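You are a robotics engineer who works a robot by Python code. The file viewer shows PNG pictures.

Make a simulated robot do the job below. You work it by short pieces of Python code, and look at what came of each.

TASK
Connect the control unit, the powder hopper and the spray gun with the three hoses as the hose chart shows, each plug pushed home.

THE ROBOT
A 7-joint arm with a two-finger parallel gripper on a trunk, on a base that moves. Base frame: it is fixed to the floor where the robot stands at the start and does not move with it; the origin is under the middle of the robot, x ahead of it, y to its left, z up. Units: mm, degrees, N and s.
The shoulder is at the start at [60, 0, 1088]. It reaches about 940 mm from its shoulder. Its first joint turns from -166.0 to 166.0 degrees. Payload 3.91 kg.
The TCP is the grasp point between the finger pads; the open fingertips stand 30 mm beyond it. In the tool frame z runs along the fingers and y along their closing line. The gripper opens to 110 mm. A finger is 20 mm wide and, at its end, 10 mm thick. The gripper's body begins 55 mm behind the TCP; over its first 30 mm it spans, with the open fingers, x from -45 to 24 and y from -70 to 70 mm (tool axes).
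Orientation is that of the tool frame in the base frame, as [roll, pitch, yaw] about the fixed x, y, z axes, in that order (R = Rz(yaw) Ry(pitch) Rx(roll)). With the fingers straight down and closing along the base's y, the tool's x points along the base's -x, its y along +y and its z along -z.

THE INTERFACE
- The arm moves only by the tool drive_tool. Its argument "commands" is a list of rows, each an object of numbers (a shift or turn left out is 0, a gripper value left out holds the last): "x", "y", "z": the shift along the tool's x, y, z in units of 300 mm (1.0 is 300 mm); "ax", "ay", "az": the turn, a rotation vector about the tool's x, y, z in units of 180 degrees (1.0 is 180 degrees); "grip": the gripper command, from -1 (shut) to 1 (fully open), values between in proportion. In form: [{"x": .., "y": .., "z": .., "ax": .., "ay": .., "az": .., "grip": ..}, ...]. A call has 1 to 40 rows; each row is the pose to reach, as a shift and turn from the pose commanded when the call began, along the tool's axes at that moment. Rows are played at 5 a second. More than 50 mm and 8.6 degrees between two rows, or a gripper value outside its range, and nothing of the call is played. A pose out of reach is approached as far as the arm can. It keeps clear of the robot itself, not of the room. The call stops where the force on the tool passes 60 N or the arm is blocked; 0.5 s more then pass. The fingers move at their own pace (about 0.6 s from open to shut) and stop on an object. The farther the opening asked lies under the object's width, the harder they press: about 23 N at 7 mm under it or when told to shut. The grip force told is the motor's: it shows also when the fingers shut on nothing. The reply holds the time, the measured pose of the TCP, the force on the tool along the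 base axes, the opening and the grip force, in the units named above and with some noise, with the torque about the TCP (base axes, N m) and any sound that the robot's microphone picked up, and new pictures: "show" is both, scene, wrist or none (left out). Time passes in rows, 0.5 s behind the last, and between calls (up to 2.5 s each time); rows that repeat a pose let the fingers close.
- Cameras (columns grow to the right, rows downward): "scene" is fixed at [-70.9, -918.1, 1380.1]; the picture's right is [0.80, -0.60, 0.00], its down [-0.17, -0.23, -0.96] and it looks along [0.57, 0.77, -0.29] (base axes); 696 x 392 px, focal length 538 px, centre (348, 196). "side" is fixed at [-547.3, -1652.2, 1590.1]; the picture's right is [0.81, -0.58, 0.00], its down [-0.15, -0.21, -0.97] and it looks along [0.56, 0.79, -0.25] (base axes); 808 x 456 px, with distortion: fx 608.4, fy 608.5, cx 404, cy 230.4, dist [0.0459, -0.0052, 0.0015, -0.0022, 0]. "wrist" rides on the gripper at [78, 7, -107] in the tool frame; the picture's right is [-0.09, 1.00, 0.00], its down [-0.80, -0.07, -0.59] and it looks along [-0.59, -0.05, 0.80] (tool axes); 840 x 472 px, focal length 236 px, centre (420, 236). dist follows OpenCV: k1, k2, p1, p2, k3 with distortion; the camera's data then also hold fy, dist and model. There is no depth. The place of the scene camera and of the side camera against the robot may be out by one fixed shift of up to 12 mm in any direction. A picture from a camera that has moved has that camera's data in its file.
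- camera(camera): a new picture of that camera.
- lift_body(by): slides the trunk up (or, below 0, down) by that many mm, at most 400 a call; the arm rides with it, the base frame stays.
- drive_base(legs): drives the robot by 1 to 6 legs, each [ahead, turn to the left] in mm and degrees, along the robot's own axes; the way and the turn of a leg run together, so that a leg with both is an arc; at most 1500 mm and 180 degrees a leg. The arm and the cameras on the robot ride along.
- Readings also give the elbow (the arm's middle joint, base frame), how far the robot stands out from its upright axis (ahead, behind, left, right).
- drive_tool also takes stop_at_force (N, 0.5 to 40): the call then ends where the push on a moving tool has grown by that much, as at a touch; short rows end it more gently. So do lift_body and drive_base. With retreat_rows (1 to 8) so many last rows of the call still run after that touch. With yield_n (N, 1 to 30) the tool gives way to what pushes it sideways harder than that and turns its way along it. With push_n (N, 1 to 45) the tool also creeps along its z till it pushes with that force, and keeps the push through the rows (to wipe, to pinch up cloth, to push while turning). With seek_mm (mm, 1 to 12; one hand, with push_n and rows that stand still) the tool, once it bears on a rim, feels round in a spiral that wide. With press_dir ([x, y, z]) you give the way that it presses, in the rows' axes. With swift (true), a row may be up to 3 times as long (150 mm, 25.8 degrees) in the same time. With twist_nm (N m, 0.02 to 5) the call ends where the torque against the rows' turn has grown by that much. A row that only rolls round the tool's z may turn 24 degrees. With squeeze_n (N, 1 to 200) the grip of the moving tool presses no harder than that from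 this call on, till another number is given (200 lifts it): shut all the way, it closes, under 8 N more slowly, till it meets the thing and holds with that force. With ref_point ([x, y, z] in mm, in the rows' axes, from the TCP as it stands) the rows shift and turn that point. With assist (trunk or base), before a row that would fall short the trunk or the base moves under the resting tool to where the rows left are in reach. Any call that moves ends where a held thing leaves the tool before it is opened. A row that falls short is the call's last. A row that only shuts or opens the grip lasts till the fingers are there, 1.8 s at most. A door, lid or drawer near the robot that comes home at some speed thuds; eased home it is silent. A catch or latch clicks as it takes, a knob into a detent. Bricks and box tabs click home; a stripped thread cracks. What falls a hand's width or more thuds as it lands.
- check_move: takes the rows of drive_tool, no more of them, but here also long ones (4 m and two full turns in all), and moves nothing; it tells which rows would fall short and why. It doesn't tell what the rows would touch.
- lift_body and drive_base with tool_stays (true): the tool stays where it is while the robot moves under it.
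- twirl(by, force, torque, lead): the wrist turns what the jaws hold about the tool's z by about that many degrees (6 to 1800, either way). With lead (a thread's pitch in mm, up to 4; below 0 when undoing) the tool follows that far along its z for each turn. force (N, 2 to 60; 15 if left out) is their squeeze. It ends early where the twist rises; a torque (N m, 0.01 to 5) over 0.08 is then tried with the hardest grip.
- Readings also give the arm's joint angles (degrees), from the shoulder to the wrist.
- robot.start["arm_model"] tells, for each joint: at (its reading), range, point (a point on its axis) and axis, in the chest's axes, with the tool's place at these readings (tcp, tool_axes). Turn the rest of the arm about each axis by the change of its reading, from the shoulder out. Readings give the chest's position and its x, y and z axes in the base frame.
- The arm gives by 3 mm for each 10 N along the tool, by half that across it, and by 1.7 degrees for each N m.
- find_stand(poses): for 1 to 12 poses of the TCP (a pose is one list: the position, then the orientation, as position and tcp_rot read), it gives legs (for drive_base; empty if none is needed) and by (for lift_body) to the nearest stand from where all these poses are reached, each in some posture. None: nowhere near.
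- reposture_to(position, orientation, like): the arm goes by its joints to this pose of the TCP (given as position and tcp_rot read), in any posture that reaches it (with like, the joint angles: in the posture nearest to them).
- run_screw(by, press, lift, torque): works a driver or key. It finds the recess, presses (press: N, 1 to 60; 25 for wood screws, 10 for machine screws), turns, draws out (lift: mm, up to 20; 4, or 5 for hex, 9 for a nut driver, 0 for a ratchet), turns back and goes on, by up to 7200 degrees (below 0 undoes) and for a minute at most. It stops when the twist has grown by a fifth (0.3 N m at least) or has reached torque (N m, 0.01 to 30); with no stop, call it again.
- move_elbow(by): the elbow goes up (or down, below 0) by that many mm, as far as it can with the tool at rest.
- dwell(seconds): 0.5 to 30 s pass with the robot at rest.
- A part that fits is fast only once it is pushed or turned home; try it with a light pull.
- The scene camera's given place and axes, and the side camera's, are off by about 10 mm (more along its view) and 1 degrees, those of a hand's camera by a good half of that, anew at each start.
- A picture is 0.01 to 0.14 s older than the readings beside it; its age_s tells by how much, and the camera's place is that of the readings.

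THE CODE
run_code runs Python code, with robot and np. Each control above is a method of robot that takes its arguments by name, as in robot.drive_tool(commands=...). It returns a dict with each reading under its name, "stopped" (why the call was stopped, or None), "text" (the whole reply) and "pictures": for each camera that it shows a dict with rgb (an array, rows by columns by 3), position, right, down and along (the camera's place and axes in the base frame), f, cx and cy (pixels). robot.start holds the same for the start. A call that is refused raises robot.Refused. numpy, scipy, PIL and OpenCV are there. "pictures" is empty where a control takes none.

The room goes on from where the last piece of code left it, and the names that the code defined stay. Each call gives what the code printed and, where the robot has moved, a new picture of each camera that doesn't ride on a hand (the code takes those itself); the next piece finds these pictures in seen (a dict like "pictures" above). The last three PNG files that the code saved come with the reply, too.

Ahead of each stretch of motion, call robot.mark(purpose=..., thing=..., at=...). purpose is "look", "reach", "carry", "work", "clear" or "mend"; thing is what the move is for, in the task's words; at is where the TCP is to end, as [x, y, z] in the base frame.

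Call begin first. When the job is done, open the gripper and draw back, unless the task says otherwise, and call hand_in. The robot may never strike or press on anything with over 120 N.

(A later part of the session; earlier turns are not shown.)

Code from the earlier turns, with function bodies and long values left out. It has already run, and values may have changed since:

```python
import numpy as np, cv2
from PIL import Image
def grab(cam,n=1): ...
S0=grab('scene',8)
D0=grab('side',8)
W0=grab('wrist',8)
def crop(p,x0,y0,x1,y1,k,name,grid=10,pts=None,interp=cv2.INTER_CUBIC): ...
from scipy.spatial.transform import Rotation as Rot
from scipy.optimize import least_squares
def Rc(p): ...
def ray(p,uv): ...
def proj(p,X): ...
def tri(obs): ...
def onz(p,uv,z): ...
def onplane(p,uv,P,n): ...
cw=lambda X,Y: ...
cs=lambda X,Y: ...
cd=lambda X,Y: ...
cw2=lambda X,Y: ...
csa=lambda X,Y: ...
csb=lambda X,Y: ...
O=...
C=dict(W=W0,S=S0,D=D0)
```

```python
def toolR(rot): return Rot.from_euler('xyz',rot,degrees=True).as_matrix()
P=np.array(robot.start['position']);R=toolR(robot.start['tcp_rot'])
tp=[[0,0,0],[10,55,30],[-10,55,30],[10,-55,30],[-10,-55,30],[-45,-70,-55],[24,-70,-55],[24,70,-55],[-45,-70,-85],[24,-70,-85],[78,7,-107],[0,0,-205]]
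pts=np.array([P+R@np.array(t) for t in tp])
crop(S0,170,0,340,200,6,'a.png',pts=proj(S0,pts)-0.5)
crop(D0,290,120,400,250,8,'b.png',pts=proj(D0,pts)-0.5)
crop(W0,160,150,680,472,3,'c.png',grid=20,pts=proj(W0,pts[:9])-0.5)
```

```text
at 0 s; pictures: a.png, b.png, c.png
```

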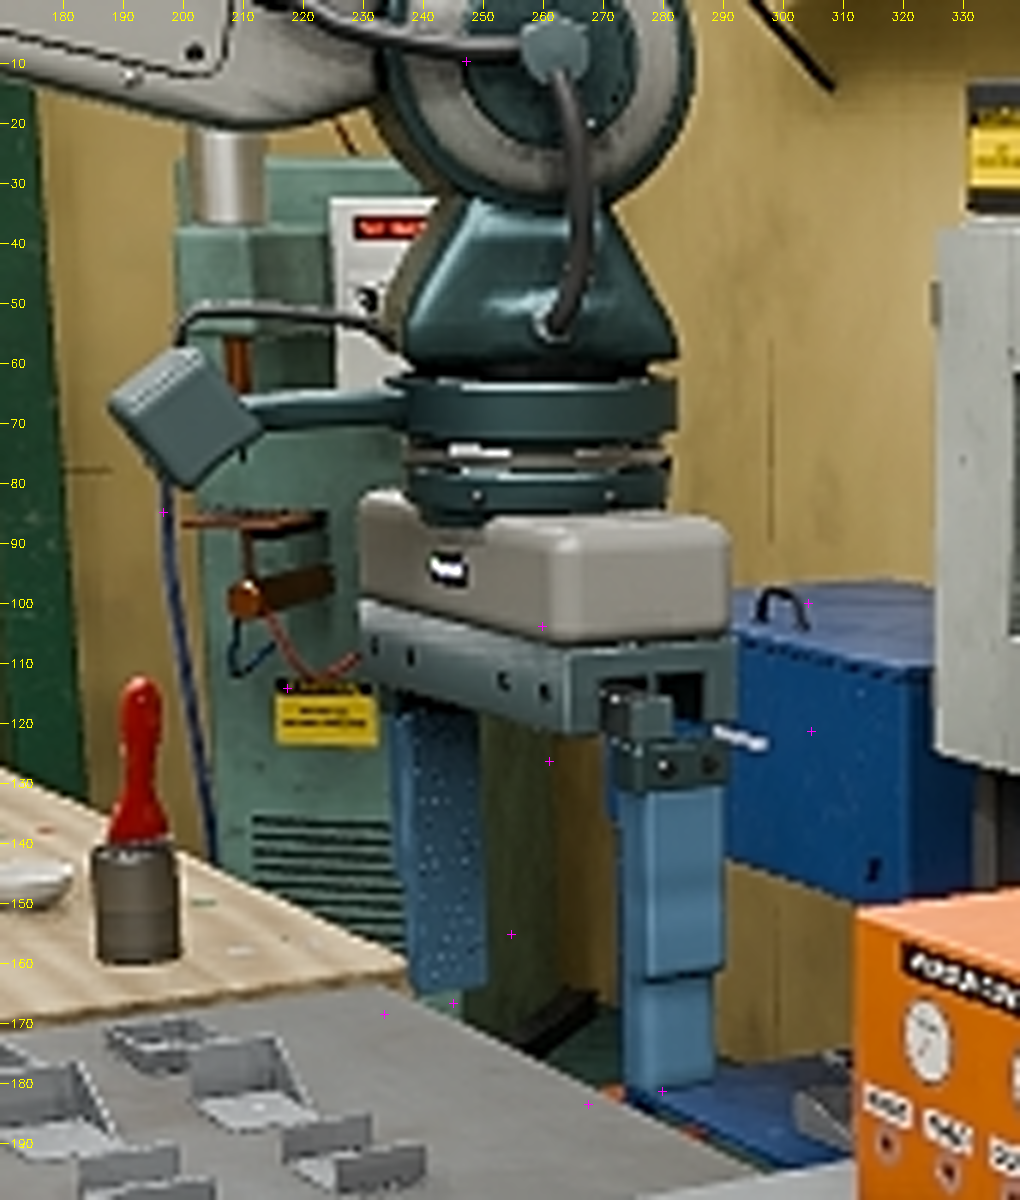

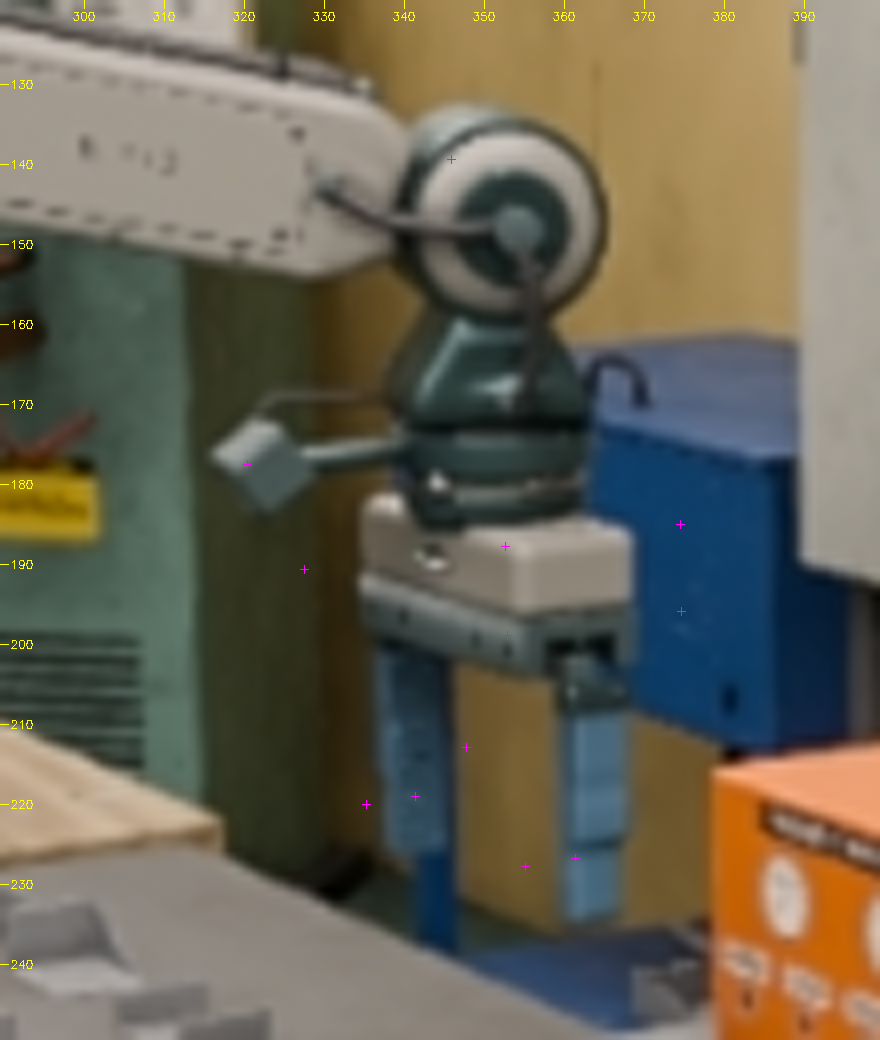

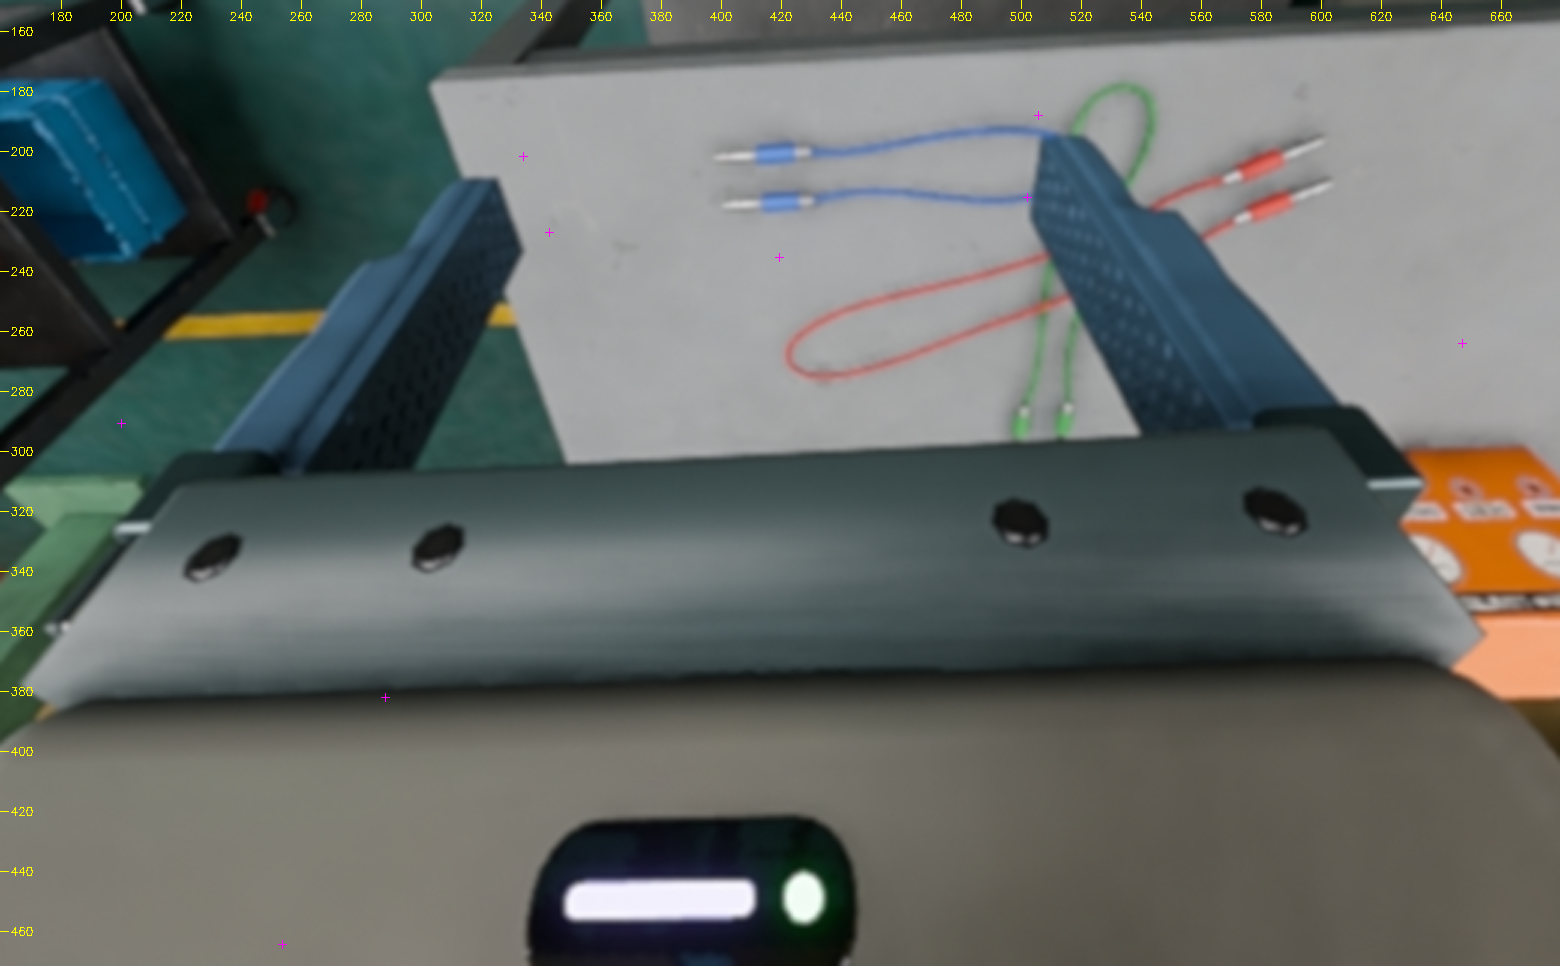

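```python
def adj(p,x):
    q=dict(p); R=Rc(p)@Rot.from_rotvec(np.radians(x[3:6])).as_matrix()
    q['position']=np.array(p['position'])+Rc(p)@x[:3]; q['right'],q['down'],q['along']=R.T; return q
O['hBL']=dict(S=csb(76,700),D=cd(664,540)); O['hBR']=dict(S=csb(408,860),D=cd(857,617))
O['hTL']=dict(S=csb(82,510),D=cd(664,416)); O['hTR']=dict(S=csb(416,657),D=cd(862,490))
O['tBR']=dict(S=csb(360,321),D=cd(826,292)); O['tTR']=dict(S=csb(368,160),D=cd(828,198))
O['gBL']=dict(S=csb(731,1008),D=cd(1024,682)); O['gBR']=dict(S=csb(862,1062),D=cd(1092,712))
names=list(O)
def X0(k):
    o=O[k]
    if 'W' in o: return tri([(C[c],o[c]) for c in 'WS'])[0]
    return onplane(S0,o['S'],[840,0,0],[1,0,0])
fing=np.array([[10,-55,30],[-10,-55,30],[10,55,30],[-10,55,30]]); fuv=np.array([[326,210],[334.5,234],[507.5,195.5],[504,222]])
def res(x):
    cams={c:adj(C[c],x[6*i:6*i+6]) for i,c in enumerate('WSD')}
    zt=x[18]; X=dict(zip(names,x[19:].reshape(-1,3))); r=[]
    for k in names:
        for c,uv in O[k].items(): r+=list((proj(cams[c],X[k])-uv)/0.5)
    r+=list(x[:6]/[4,4,7,.5,.5,.5])+list(x[6:12]/[10,10,15,1,1,1])+list(x[12:18]/[10,10,15,1,1,1])
    for k in ['b1tip','b1','b2tip','b2','r1tip','r1','r2tip','r2','g1f','g2f','g1','g2']: r.append((X[k][2]-zt-9)/1.0)
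    for k in ['cBL','cBR','hBL','hBR']: r.append((X[k][2]-zt)/0.7)
    for k in ['gBL','gBR']: r.append((X[k][2]-zt-4)/1.5)
    for a,b in [('cTL','cBL'),('cTR','cBR'),('hTL','hBL'),('hTR','hBR'),('tTR','tBR')]: r+=list((X[a]-X[b])[:2]/1.0)
    for a,b in [('c1','c2'),('c2','c3'),('c3','c4'),('hfeed','hout'),('hfluid','hvent'),('cTL','cTR'),('cTL','cTLb'),('hTL','hTR')]: r.append((X[a]-X[b])[2]/0.3)
    def dist(k,a,b):
        d=(X[b]-X[a])[:2]; d=d/np.linalg.norm(d); e=(X[k]-X[a])[:2]; return d[0]*e[1]-d[1]*e[0]
    for k in ['c1','c2','c3','c4']: r.append(dist(k,'cBL','cBR')/1)
    for k in ['hfluid','hvent']: r.append(dist(k,'hBL','hBR')/1)
    r.append(dist('inlet','gBL','gBR')/1)
    r.append((dist('hfeed','hBL','hBR')-dist('tBR','hBL','hBR'))/1); r.append((dist('hout','hBL','hBR')-dist('tBR','hBL','hBR'))/1)
    r+=list(((X['hfeed']+X['hout'])/2-(X['hfluid']+X['hvent'])/2)[1:2]/4)
    r+=list(((proj(cams['W'],P+fing@R.T)-fuv)/1.5).ravel())
    return np.array(r)
x0=np.r_[np.zeros(18),855,np.array([X0(k) for k in names]).ravel()]
sol=least_squares(res,x0,loss='soft_l1')
x=sol.x; print(sol.cost, x[:18].reshape(3,6), x[18])
XB=dict(zip(names,x[19:].reshape(-1,3)))
for k in names: print(k,XB[k])
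cams={c:adj(C[c],x[6*i:6*i+6]) for i,c in enumerate('WSD')}
print('table',[onz(cams['W'],uv,x[18]) for uv in [(303,178),(835,150)]],[onz(cams['S'],uv,x[18]) for uv in [(176,219),(618,310)]])
print('fingers',proj(cams['W'],P+fing@R.T)-fuv)
```

```text
19.45852051499017 [[ 1.6 -3.4  8.4  0.7  0.2 -0.1]
 [-3.9  6.3 -8.  -0.  -0.1 -0.6]
 [-2.9  6.7  3.5  0.7 -0.2  0.3]] 844.2864415426338
b1tip [ 445.7 -265.1  853.2]
b1 [ 446.  -220.5  853.5]
b2tip [ 486.3 -264.6  853.4]
b2 [ 486.5 -220.4  853.3]
r1tip [467.8 164.3 853. ]
r1 [484.4 125.4 853.6]
r2tip [504.2 182.5 853.1]
r2 [520.9 143.1 853.5]
g1f [729.9  26.1 853. ]
g2f [731.  -13.8 853.2]
g1 [751.3  25.4 853.2]
g2 [750.5 -15.9 853.3]
c1 [833.8 458.5 892.4]
c2 [831.6 397.5 892.4]
c3 [830.2 338.6 892.4]
c4 [828.3 278.1 892.5]
cTL [ 835.2  493.1 1012.2]
cBL [835.1 493.  844.3]
cTLb [ 982.5  497.  1012.2]
cTR [ 826.8  239.5 1012.2]
cBR [827.  239.3 844.3]
hfeed [ 823.3   60.4 1027.8]
hout [ 822.3   11.9 1027.8]
hfluid [821.4  91.  879.2]
hvent [818.8 -21.2 879.2]
inlet [ 812.8 -207.   885.1]
hBL [821.8 114.9 844.2]
hBR [818.3 -49.4 844.3]
hTL [821.8 115.  912.6]
hTR [818.2 -49.4 912.6]
tBR [ 821.8  -13.9 1010. ]
tTR [ 821.9  -13.8 1060.6]
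gBL [ 811.5 -185.7  848.6]
gBR [ 814.3 -230.9  848.5]
table [array([ 378.4, -450.9,  844.3]), array([409.1, 578.2, 844.3])] [array([415. , 587.6, 844.3]), array([ 946.9, -468.3,  844.3])]
fingers [[-0.1 -1.7]
 [ 0.9  0.7]
 [ 0.  -0.8]
 [-0.6  1.1]]
at 0 s; pictures: none, as the robot has not moved
```

```python
def RT(psi,t=30):
    a=np.radians(psi);t=np.radians(t)
    z=np.array([np.sin(t)*np.cos(a),np.sin(t)*np.sin(a),-np.cos(t)]);y=np.array([-np.sin(a),np.cos(a),0]);return np.array([np.cross(y,z),y,z]).T
def eul(R): return Rot.from_matrix(R).as_euler('xyz',degrees=True)
def pose(P,R): return [float(v) for v in np.r_[P,eul(R)]]
def udir(psi): return np.array([np.cos(np.radians(psi)),np.sin(np.radians(psi)),0])
poses=[]
for k,psi in [('b1',-90),('b2',-90),('r1',113),('r2',113),('g1',0),('g2',0)]:
    poses.append(pose(XB[k]-udir(psi)*10+[0,0,24],RT(psi)))
for k in ['c2','c4','hfeed','hout','hfluid','inlet']:
    poses.append(pose(XB[k]-udir(0)*24+[0,0,24],RT(0)))
r=robot.find_stand(poses=poses); print(r)
r=robot.find_stand(poses=poses[6:7]); print(r)
print('base front', [onz(cams['W'],(480,66),z) for z in (0,200,300)], [onz(cams['W'],(580,8),z) for z in (750,800,850)])
print('table legs',[onz(cams['W'],uv,0) for uv in [(378,112),(583,100)]])
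```

```text
{'stopped': None, 'text': 'legs: [[0.0, 45.0], [106.1, 0.0], [0.0, -45.0]]\nby: 0.0', 'legs': [[0.0, 45.0], [106.1, 0.0], [0.0, -45.0]], 'by': 0.0, 'pictures': {}}
{'stopped': None, 'text': 'legs: [[0.0, 71.6], [237.2, 0.0], [0.0, -71.6]]\nby: 0.0', 'legs': [[0.0, 71.6], [237.2, 0.0], [0.0, -71.6]], 'by': 0.0, 'pictures': {}}
base front [array([235.2,  71.2,   0. ]), array([232.1,  29.8, 200. ]), array([230.5,   9.1, 300. ])] [array([156.7,  80.8, 750. ]), array([161.9,  55.6, 800. ]), array([167.1,  30.4, 850. ])]
table legs [array([ 379.1, -419.2,    0. ]), array([410.7, 574.3,   0. ])]
at 0 s; pictures: scene, side
```

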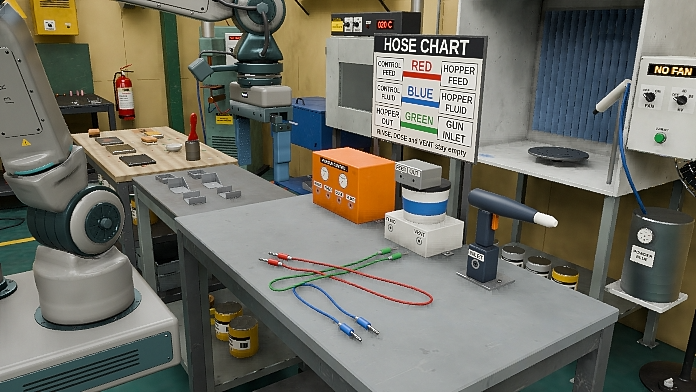

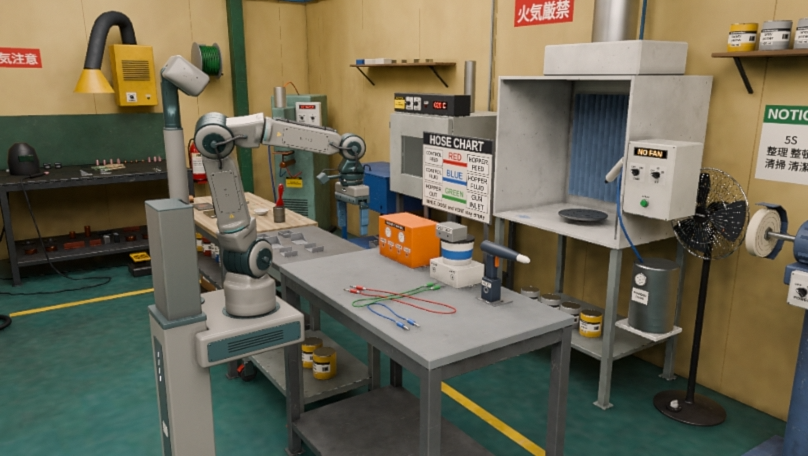

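```python
views={'W0':(W0,P.copy(),R.copy())}
robot.mark(purpose='reach',thing='blue hose plug',at=[486,-210,880])
r=robot.drive_base(legs=[[90,0]]); print(r['text'])
def snap(n=6):
    ims=[];ps=[];Rs=[]
    for i in range(n):
        rr=robot.camera(camera='wrist'); p=rr['pictures']['wrist']; ims.append(p['rgb'].astype(np.float32)); ps.append(p['position']); Rs.append(Rc(p))
    p=dict(p); p['rgb']=np.clip(np.mean(ims,0),0,255).astype(np.uint8); p['position']=np.mean(ps,0)
    p['right'],p['down'],p['along']=Rot.from_matrix(Rs).mean().as_matrix().T
    p['spread']=np.std(ps,0)
    return p,rr
W1,rr=snap(); print(rr.keys(), W1['spread'], W1['position'])
crop(W1,280,60,840,400,3,'a.png',grid=20)
```

```text
time_s: 1.5
position: [378.6, -207.2, 1204.7]
tcp_rot: [179.9, 0.1, 179.9]
ft_force: [-0.4, -0.5, 0.0]
wrist_torque: [0.02, -0.04, 0.0]
opening: 110.0
gripper_force: 0.0
joint angles: [-27.6, -23.0, -52.2, 117.0, -18.4, 78.2, -18.3]
elbow: [51.3, -85.4, 1445.9]
trunk travel left (down, up): [-533.0, 77.0]
robot x, y, heading: [92.1, -2.6, -0.1]
stands out: [338.0, 250.0, 258.0, 277.0]
chest position: [89.0, -0.2, 1087.0]
chest axes: [[1.0, -0.0018, 0.0003], [0.0018, 1.0, 0.0], [-0.0003, 0.0, 1.0]]
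dict_keys(['stopped', 'text', 'taken', 'pictures']) [0. 0. 0.] [ 302.7 -199.5 1311.9]
at 2 s; pictures: scene, side, a.png
```

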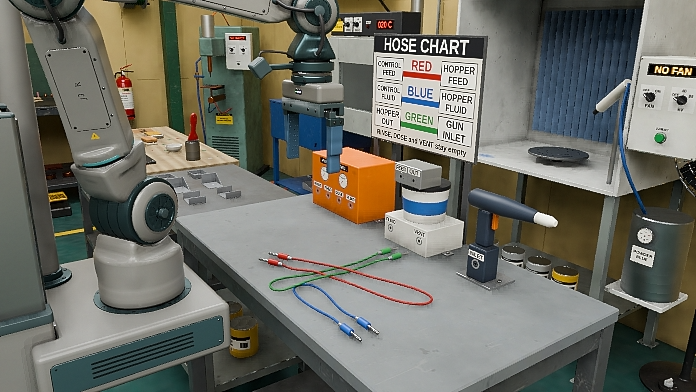

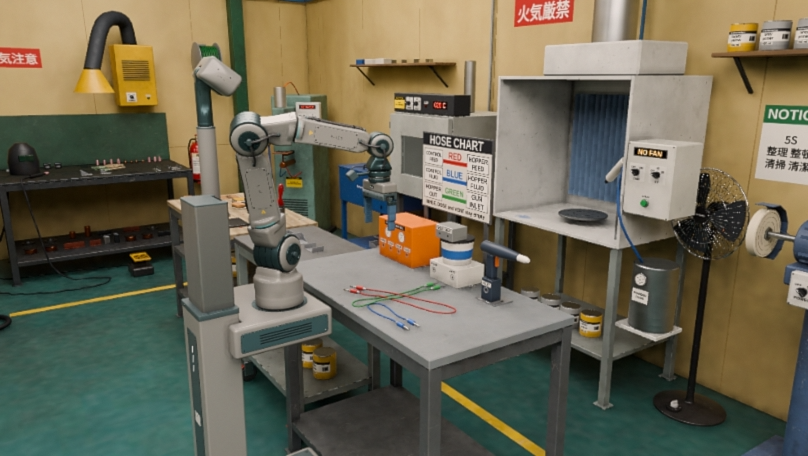

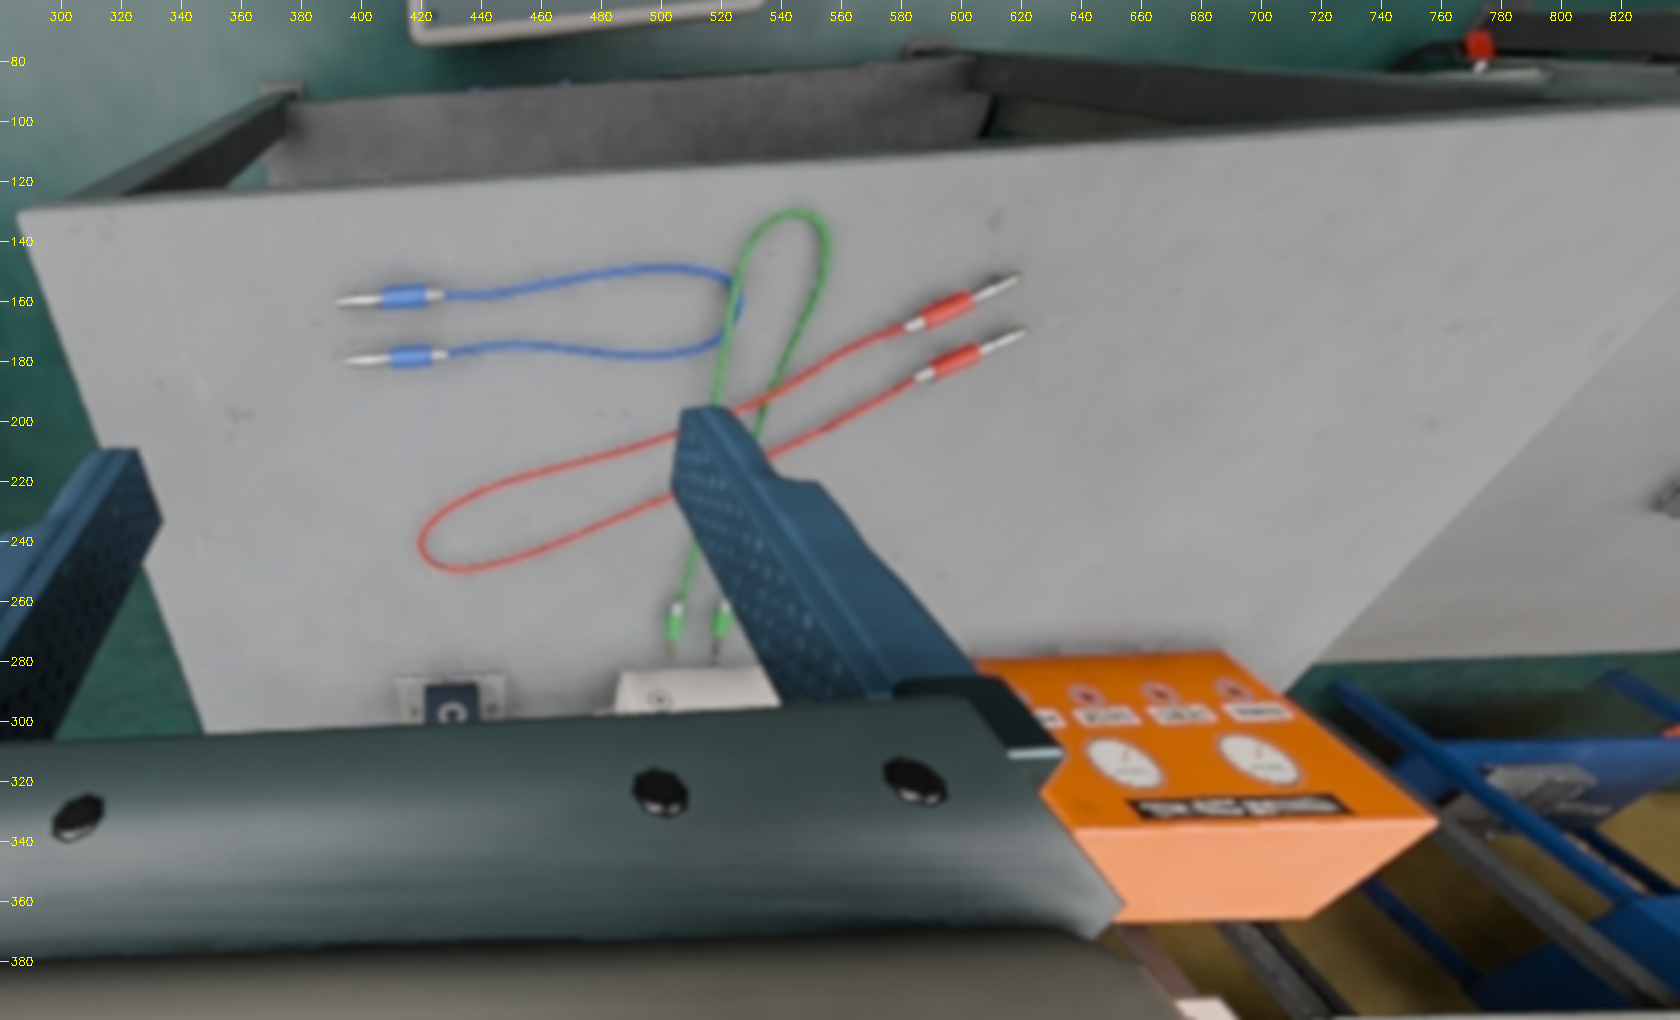

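```python
from scipy.interpolate import CubicSpline, PchipInterpolator
from scipy.spatial.transform import Slerp
R0=np.array([[-1.0,0.0,0.0001],[0.0,1.0,0.0001],[-0.0001,0.0001,-1.0]]).T
R0=Rot.from_matrix(R0).as_matrix()
CT=np.array([77.6,7.0,-106.6]); CR=R0.T@Rc(W0)
def toolof(p):
    Rt=Rc(p)@CR.T; return np.array(p['position'])-Rt@CT,Rt
print(toolof(W0)[0],toolof(W1)[0],eul(toolof(W1)[1]))
cmd={'P':toolof(W1)[0],'R':toolof(W1)[1],'g':110.}
def rows_of(Ps,Rs,gs):
    rows=[]
    for Pp,Rr,g in zip(Ps,Rs,gs):
        d=cmd['R'].T@(Pp-cmd['P'])/300; a=Rot.from_matrix(cmd['R'].T@Rr).as_rotvec()/np.pi
        row=dict(x=float(d[0]),y=float(d[1]),z=float(d[2]),ax=float(a[0]),ay=float(a[1]),az=float(a[2]))
        if g is not None: row['grip']=float(np.clip(g/55-1,-1,1))
        rows.append(row)
    return rows
def plan(wps,vmax=40,wmax=7.0,nmin=2,ease=True):
    # wps: list of (P,R,opening or None); smooth path from the commanded pose through them
    Ps=[cmd['P']]+[np.array(w[0],float) for w in wps]; Rs=[cmd['R']]+[w[1] for w in wps]
    gs=[cmd['g']]
    for w in wps: gs.append(gs[-1] if w[2] is None else w[2])
    seg=[max(np.linalg.norm(Ps[i+1]-Ps[i])/vmax,np.degrees(Rot.from_matrix(Rs[i].T@Rs[i+1]).magnitude())/wmax,1e-3) for i in range(len(wps))]
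    s=np.r_[0,np.cumsum(seg)]
    fp=PchipInterpolator(s,np.array(Ps)); fr=Slerp(s,Rot.from_matrix(Rs))
    ss=np.linspace(0,s[-1],600); pp=fp(ss); rr=fr(ss)
    dl=np.maximum(np.linalg.norm(np.diff(pp,axis=0),axis=1)/vmax,np.degrees((rr[:-1].inv()*rr[1:]).magnitude())/wmax)+1e-9
    L=np.r_[0,np.cumsum(dl)]
    n=max(nmin,int(np.ceil(L[-1]+(2 if ease else 0))))
    v=np.ones(n)
    if ease and n>=4: v[0]=v[-1]=0.35; v[1]=v[-2]=0.75
    u=np.cumsum(v)/v.sum()*L[-1]; si=np.clip(np.interp(u,L,ss),0,s[-1])
    g=np.interp(si,s,gs) if any(w[2] is not None for w in wps) else [None]*n
    return fp(si),fr(si).as_matrix(),g
log=[]
def brief(r):
    print({k:r.get(k) for k in ['stopped','time_s','position','tcp_rot','ft_force','wrist_torque','opening','gripper_force','joint angles','trunk travel left (down, up)']})
    extra=[l for l in r['text'].split('\n') if l.split(':')[0] not in ('time_s','position','tcp_rot','ft_force','wrist_torque','opening','gripper_force','joint angles','elbow','trunk travel left (down, up)','robot x, y, heading','stands out','chest position','chest axes')]
    if extra: print(extra)
def go(wps,vmax=40,wmax=7.0,nmin=2,ease=True,check=False,hold=0,**kw):
    Ps,Rs,gs=plan(wps,vmax,wmax,nmin,ease)
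    rows=rows_of(Ps,Rs,gs); rows+= [rows[-1]]*hold
    if check:
        print(len(rows),robot.check_move(commands=rows)['text']); return Ps
    r=robot.drive_tool(commands=rows,**kw); log.append(r); brief(r)
    if r['stopped'] is None and not any(k in kw for k in ('push_n','yield_n')):
        cmd['P'],cmd['R']=Ps[-1],Rs[-1]
    else:
        cmd['P'],cmd['R']=np.array(r['position'],float),toolR(r['tcp_rot'])
    if gs[-1] is not None: cmd['g']=float(gs[-1])
    return r
pre=XB['b2']-udir(-90)*10+[0,0,24+75]
print(pre)
go([(pre,RT(-90),30)],check=True)
```

```text
[ 289.8 -206.8 1205.3] [ 380.3 -206.6 1205.3] [179.9   0.  179.8]
[ 486.5 -210.4  952.3]
16 every row is in reach
at 2 s; pictures: scene, side
```

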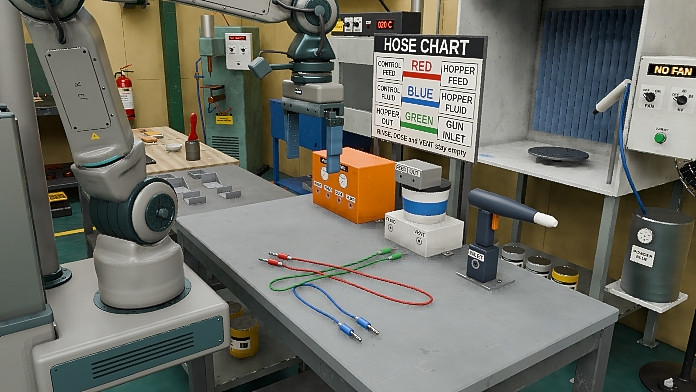

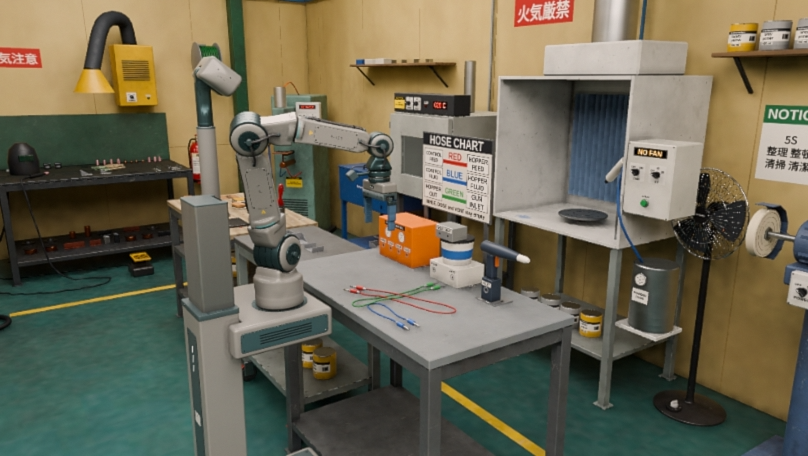

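```python
pre=XB['b2']-udir(-90)*30+[0,0,24+60]
r=go([(pre,RT(-90),30)])
W2,_=snap(); print(toolof(W2)[0],eul(toolof(W2)[1]),cmd['P'],eul(cmd['R']))
S2=grab('scene',4)
crop(W2,0,0,840,472,2,'a.png',grid=40)
crop(W2,330,120,530,310,6,'b.png')
```

```text
{'stopped': None, 'time_s': 5.6, 'position': [486.6, -191.6, 936.6], 'tcp_rot': [180.0, 30.0, 89.8], 'ft_force': [-0.2, -0.2, 0.2], 'wrist_torque': [0.01, -0.01, 0.0], 'opening': 30.1, 'gripper_force': 0.1, 'joint angles': [-26.4, 30.9, -47.2, 135.5, -25.9, 15.6, 99.7], 'trunk travel left (down, up)': [-533.0, 77.0]}
["joints allow a turn about the tool's z of: [160.0, -310.0]"]
[ 485.8 -190.8  937.9] [180.   30.1  89.8] [ 486.5 -190.4  937.3] [180.  30.  90.]
at 6 s; pictures: scene, side, a.png, b.png
```

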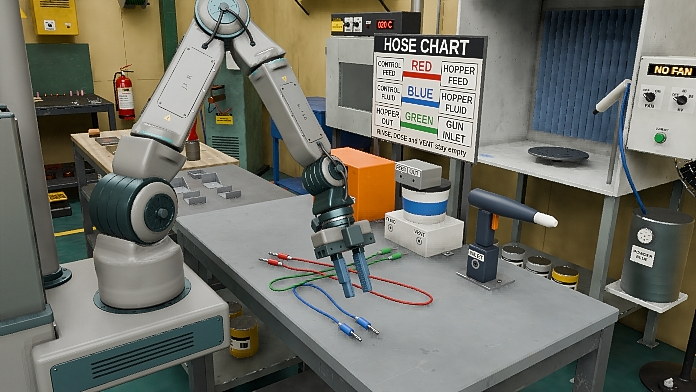

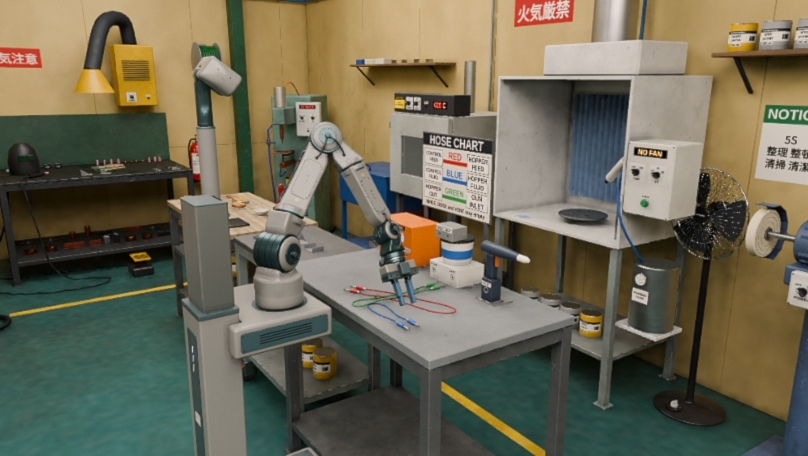

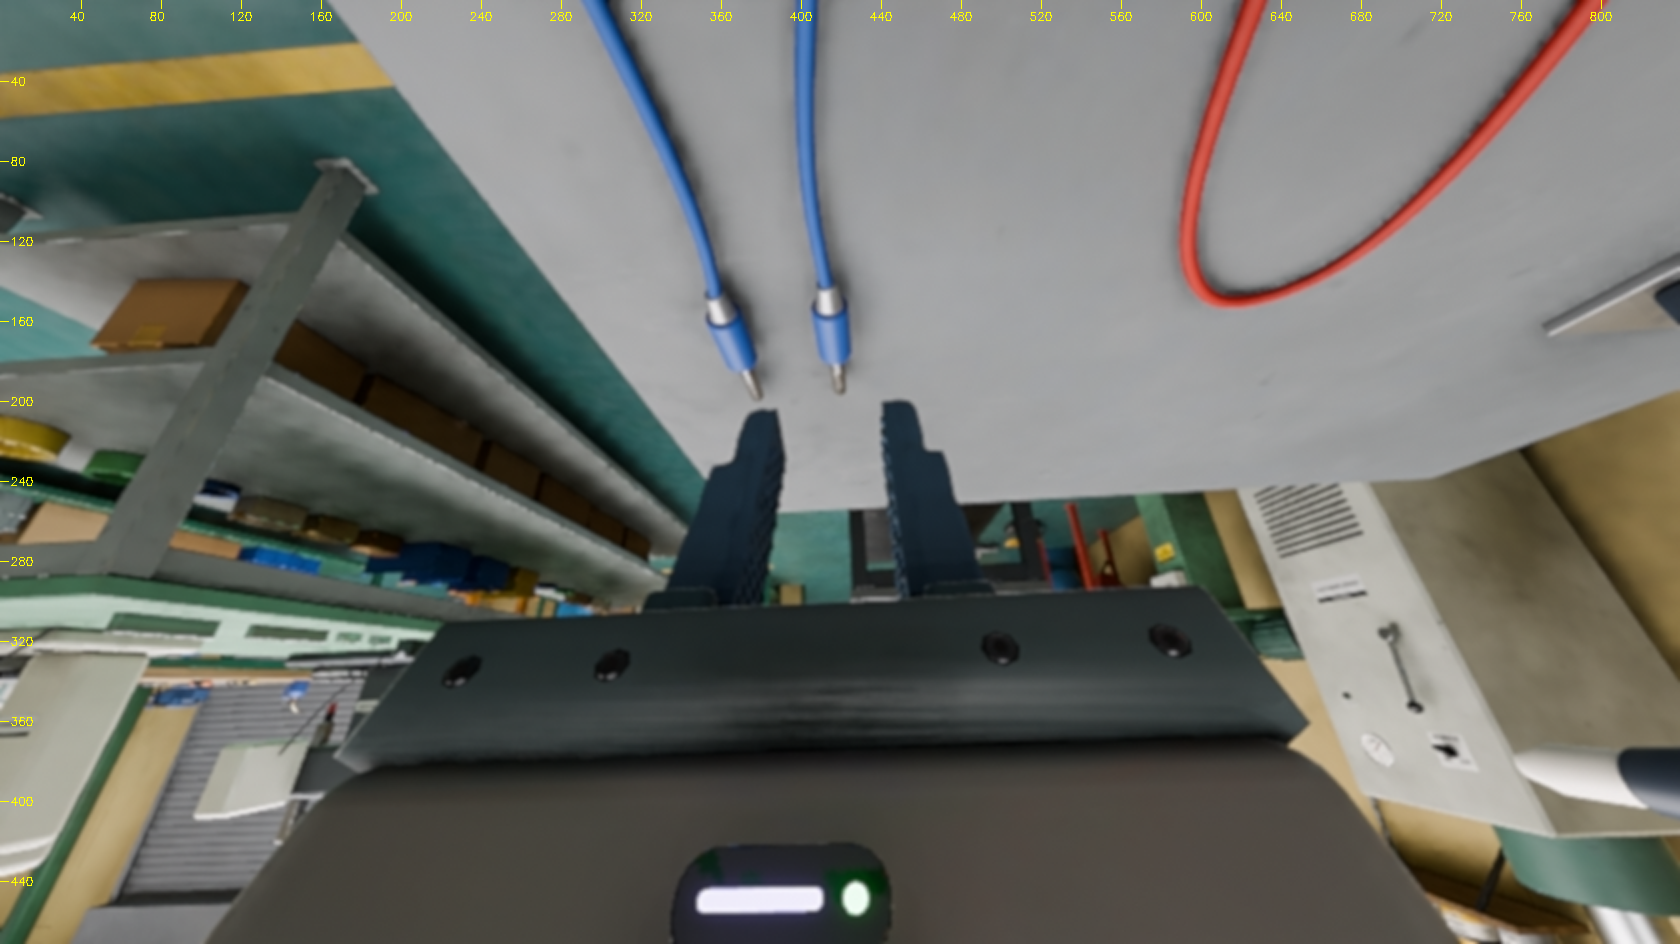

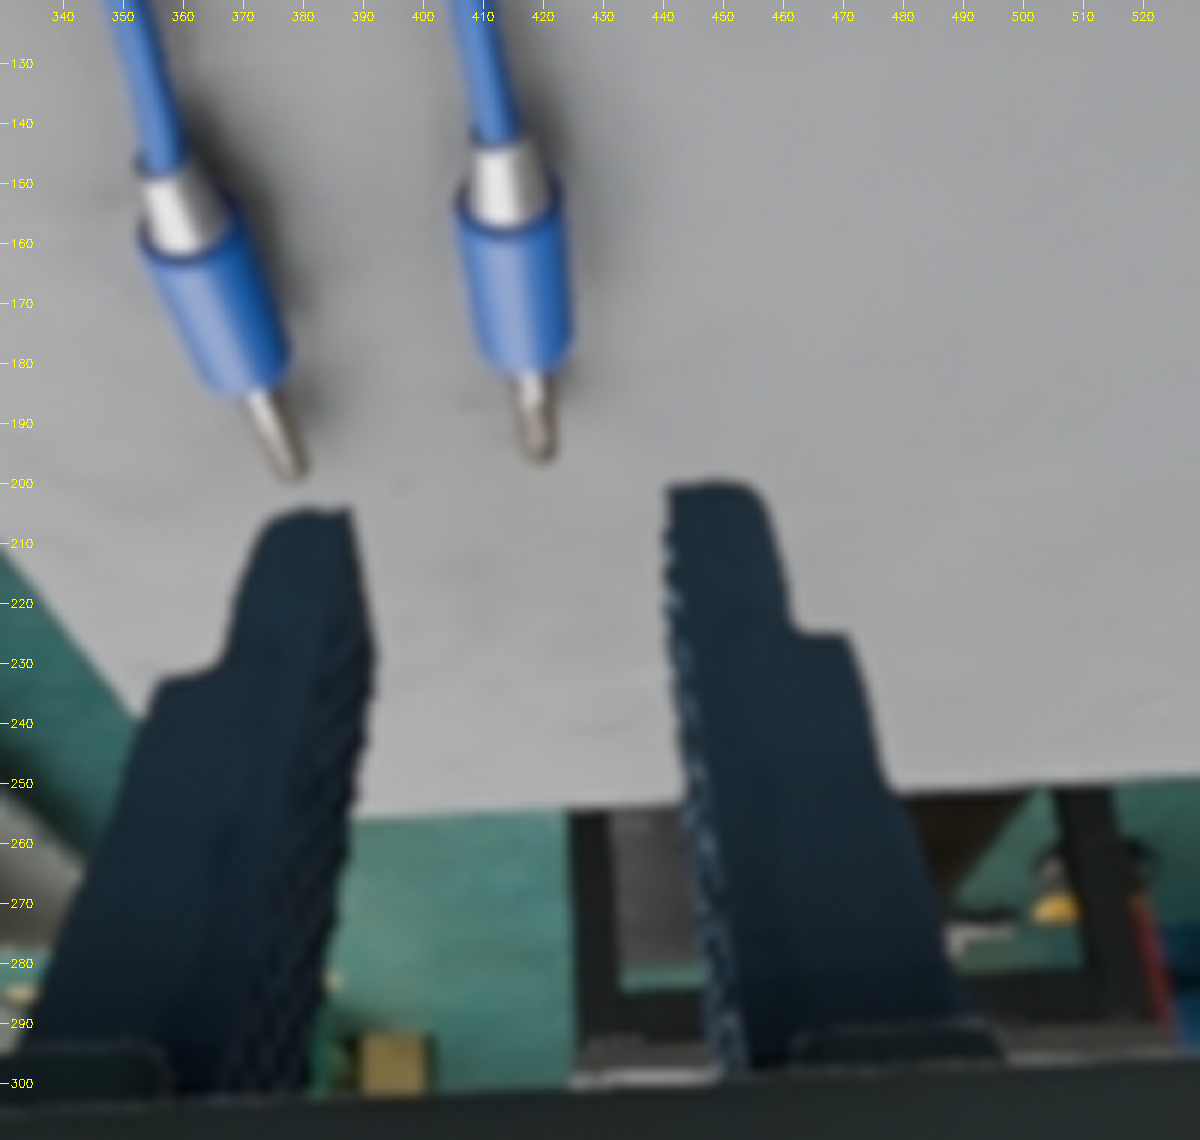

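```python
crop(W1,385,140,635,200,6,'a.png')
crop(W1,400,250,770,375,4,'b.png')
crop(S2,320,250,395,350,12,'c.png')
```

```text
at 6 s; pictures: a.png, b.png, c.png
```

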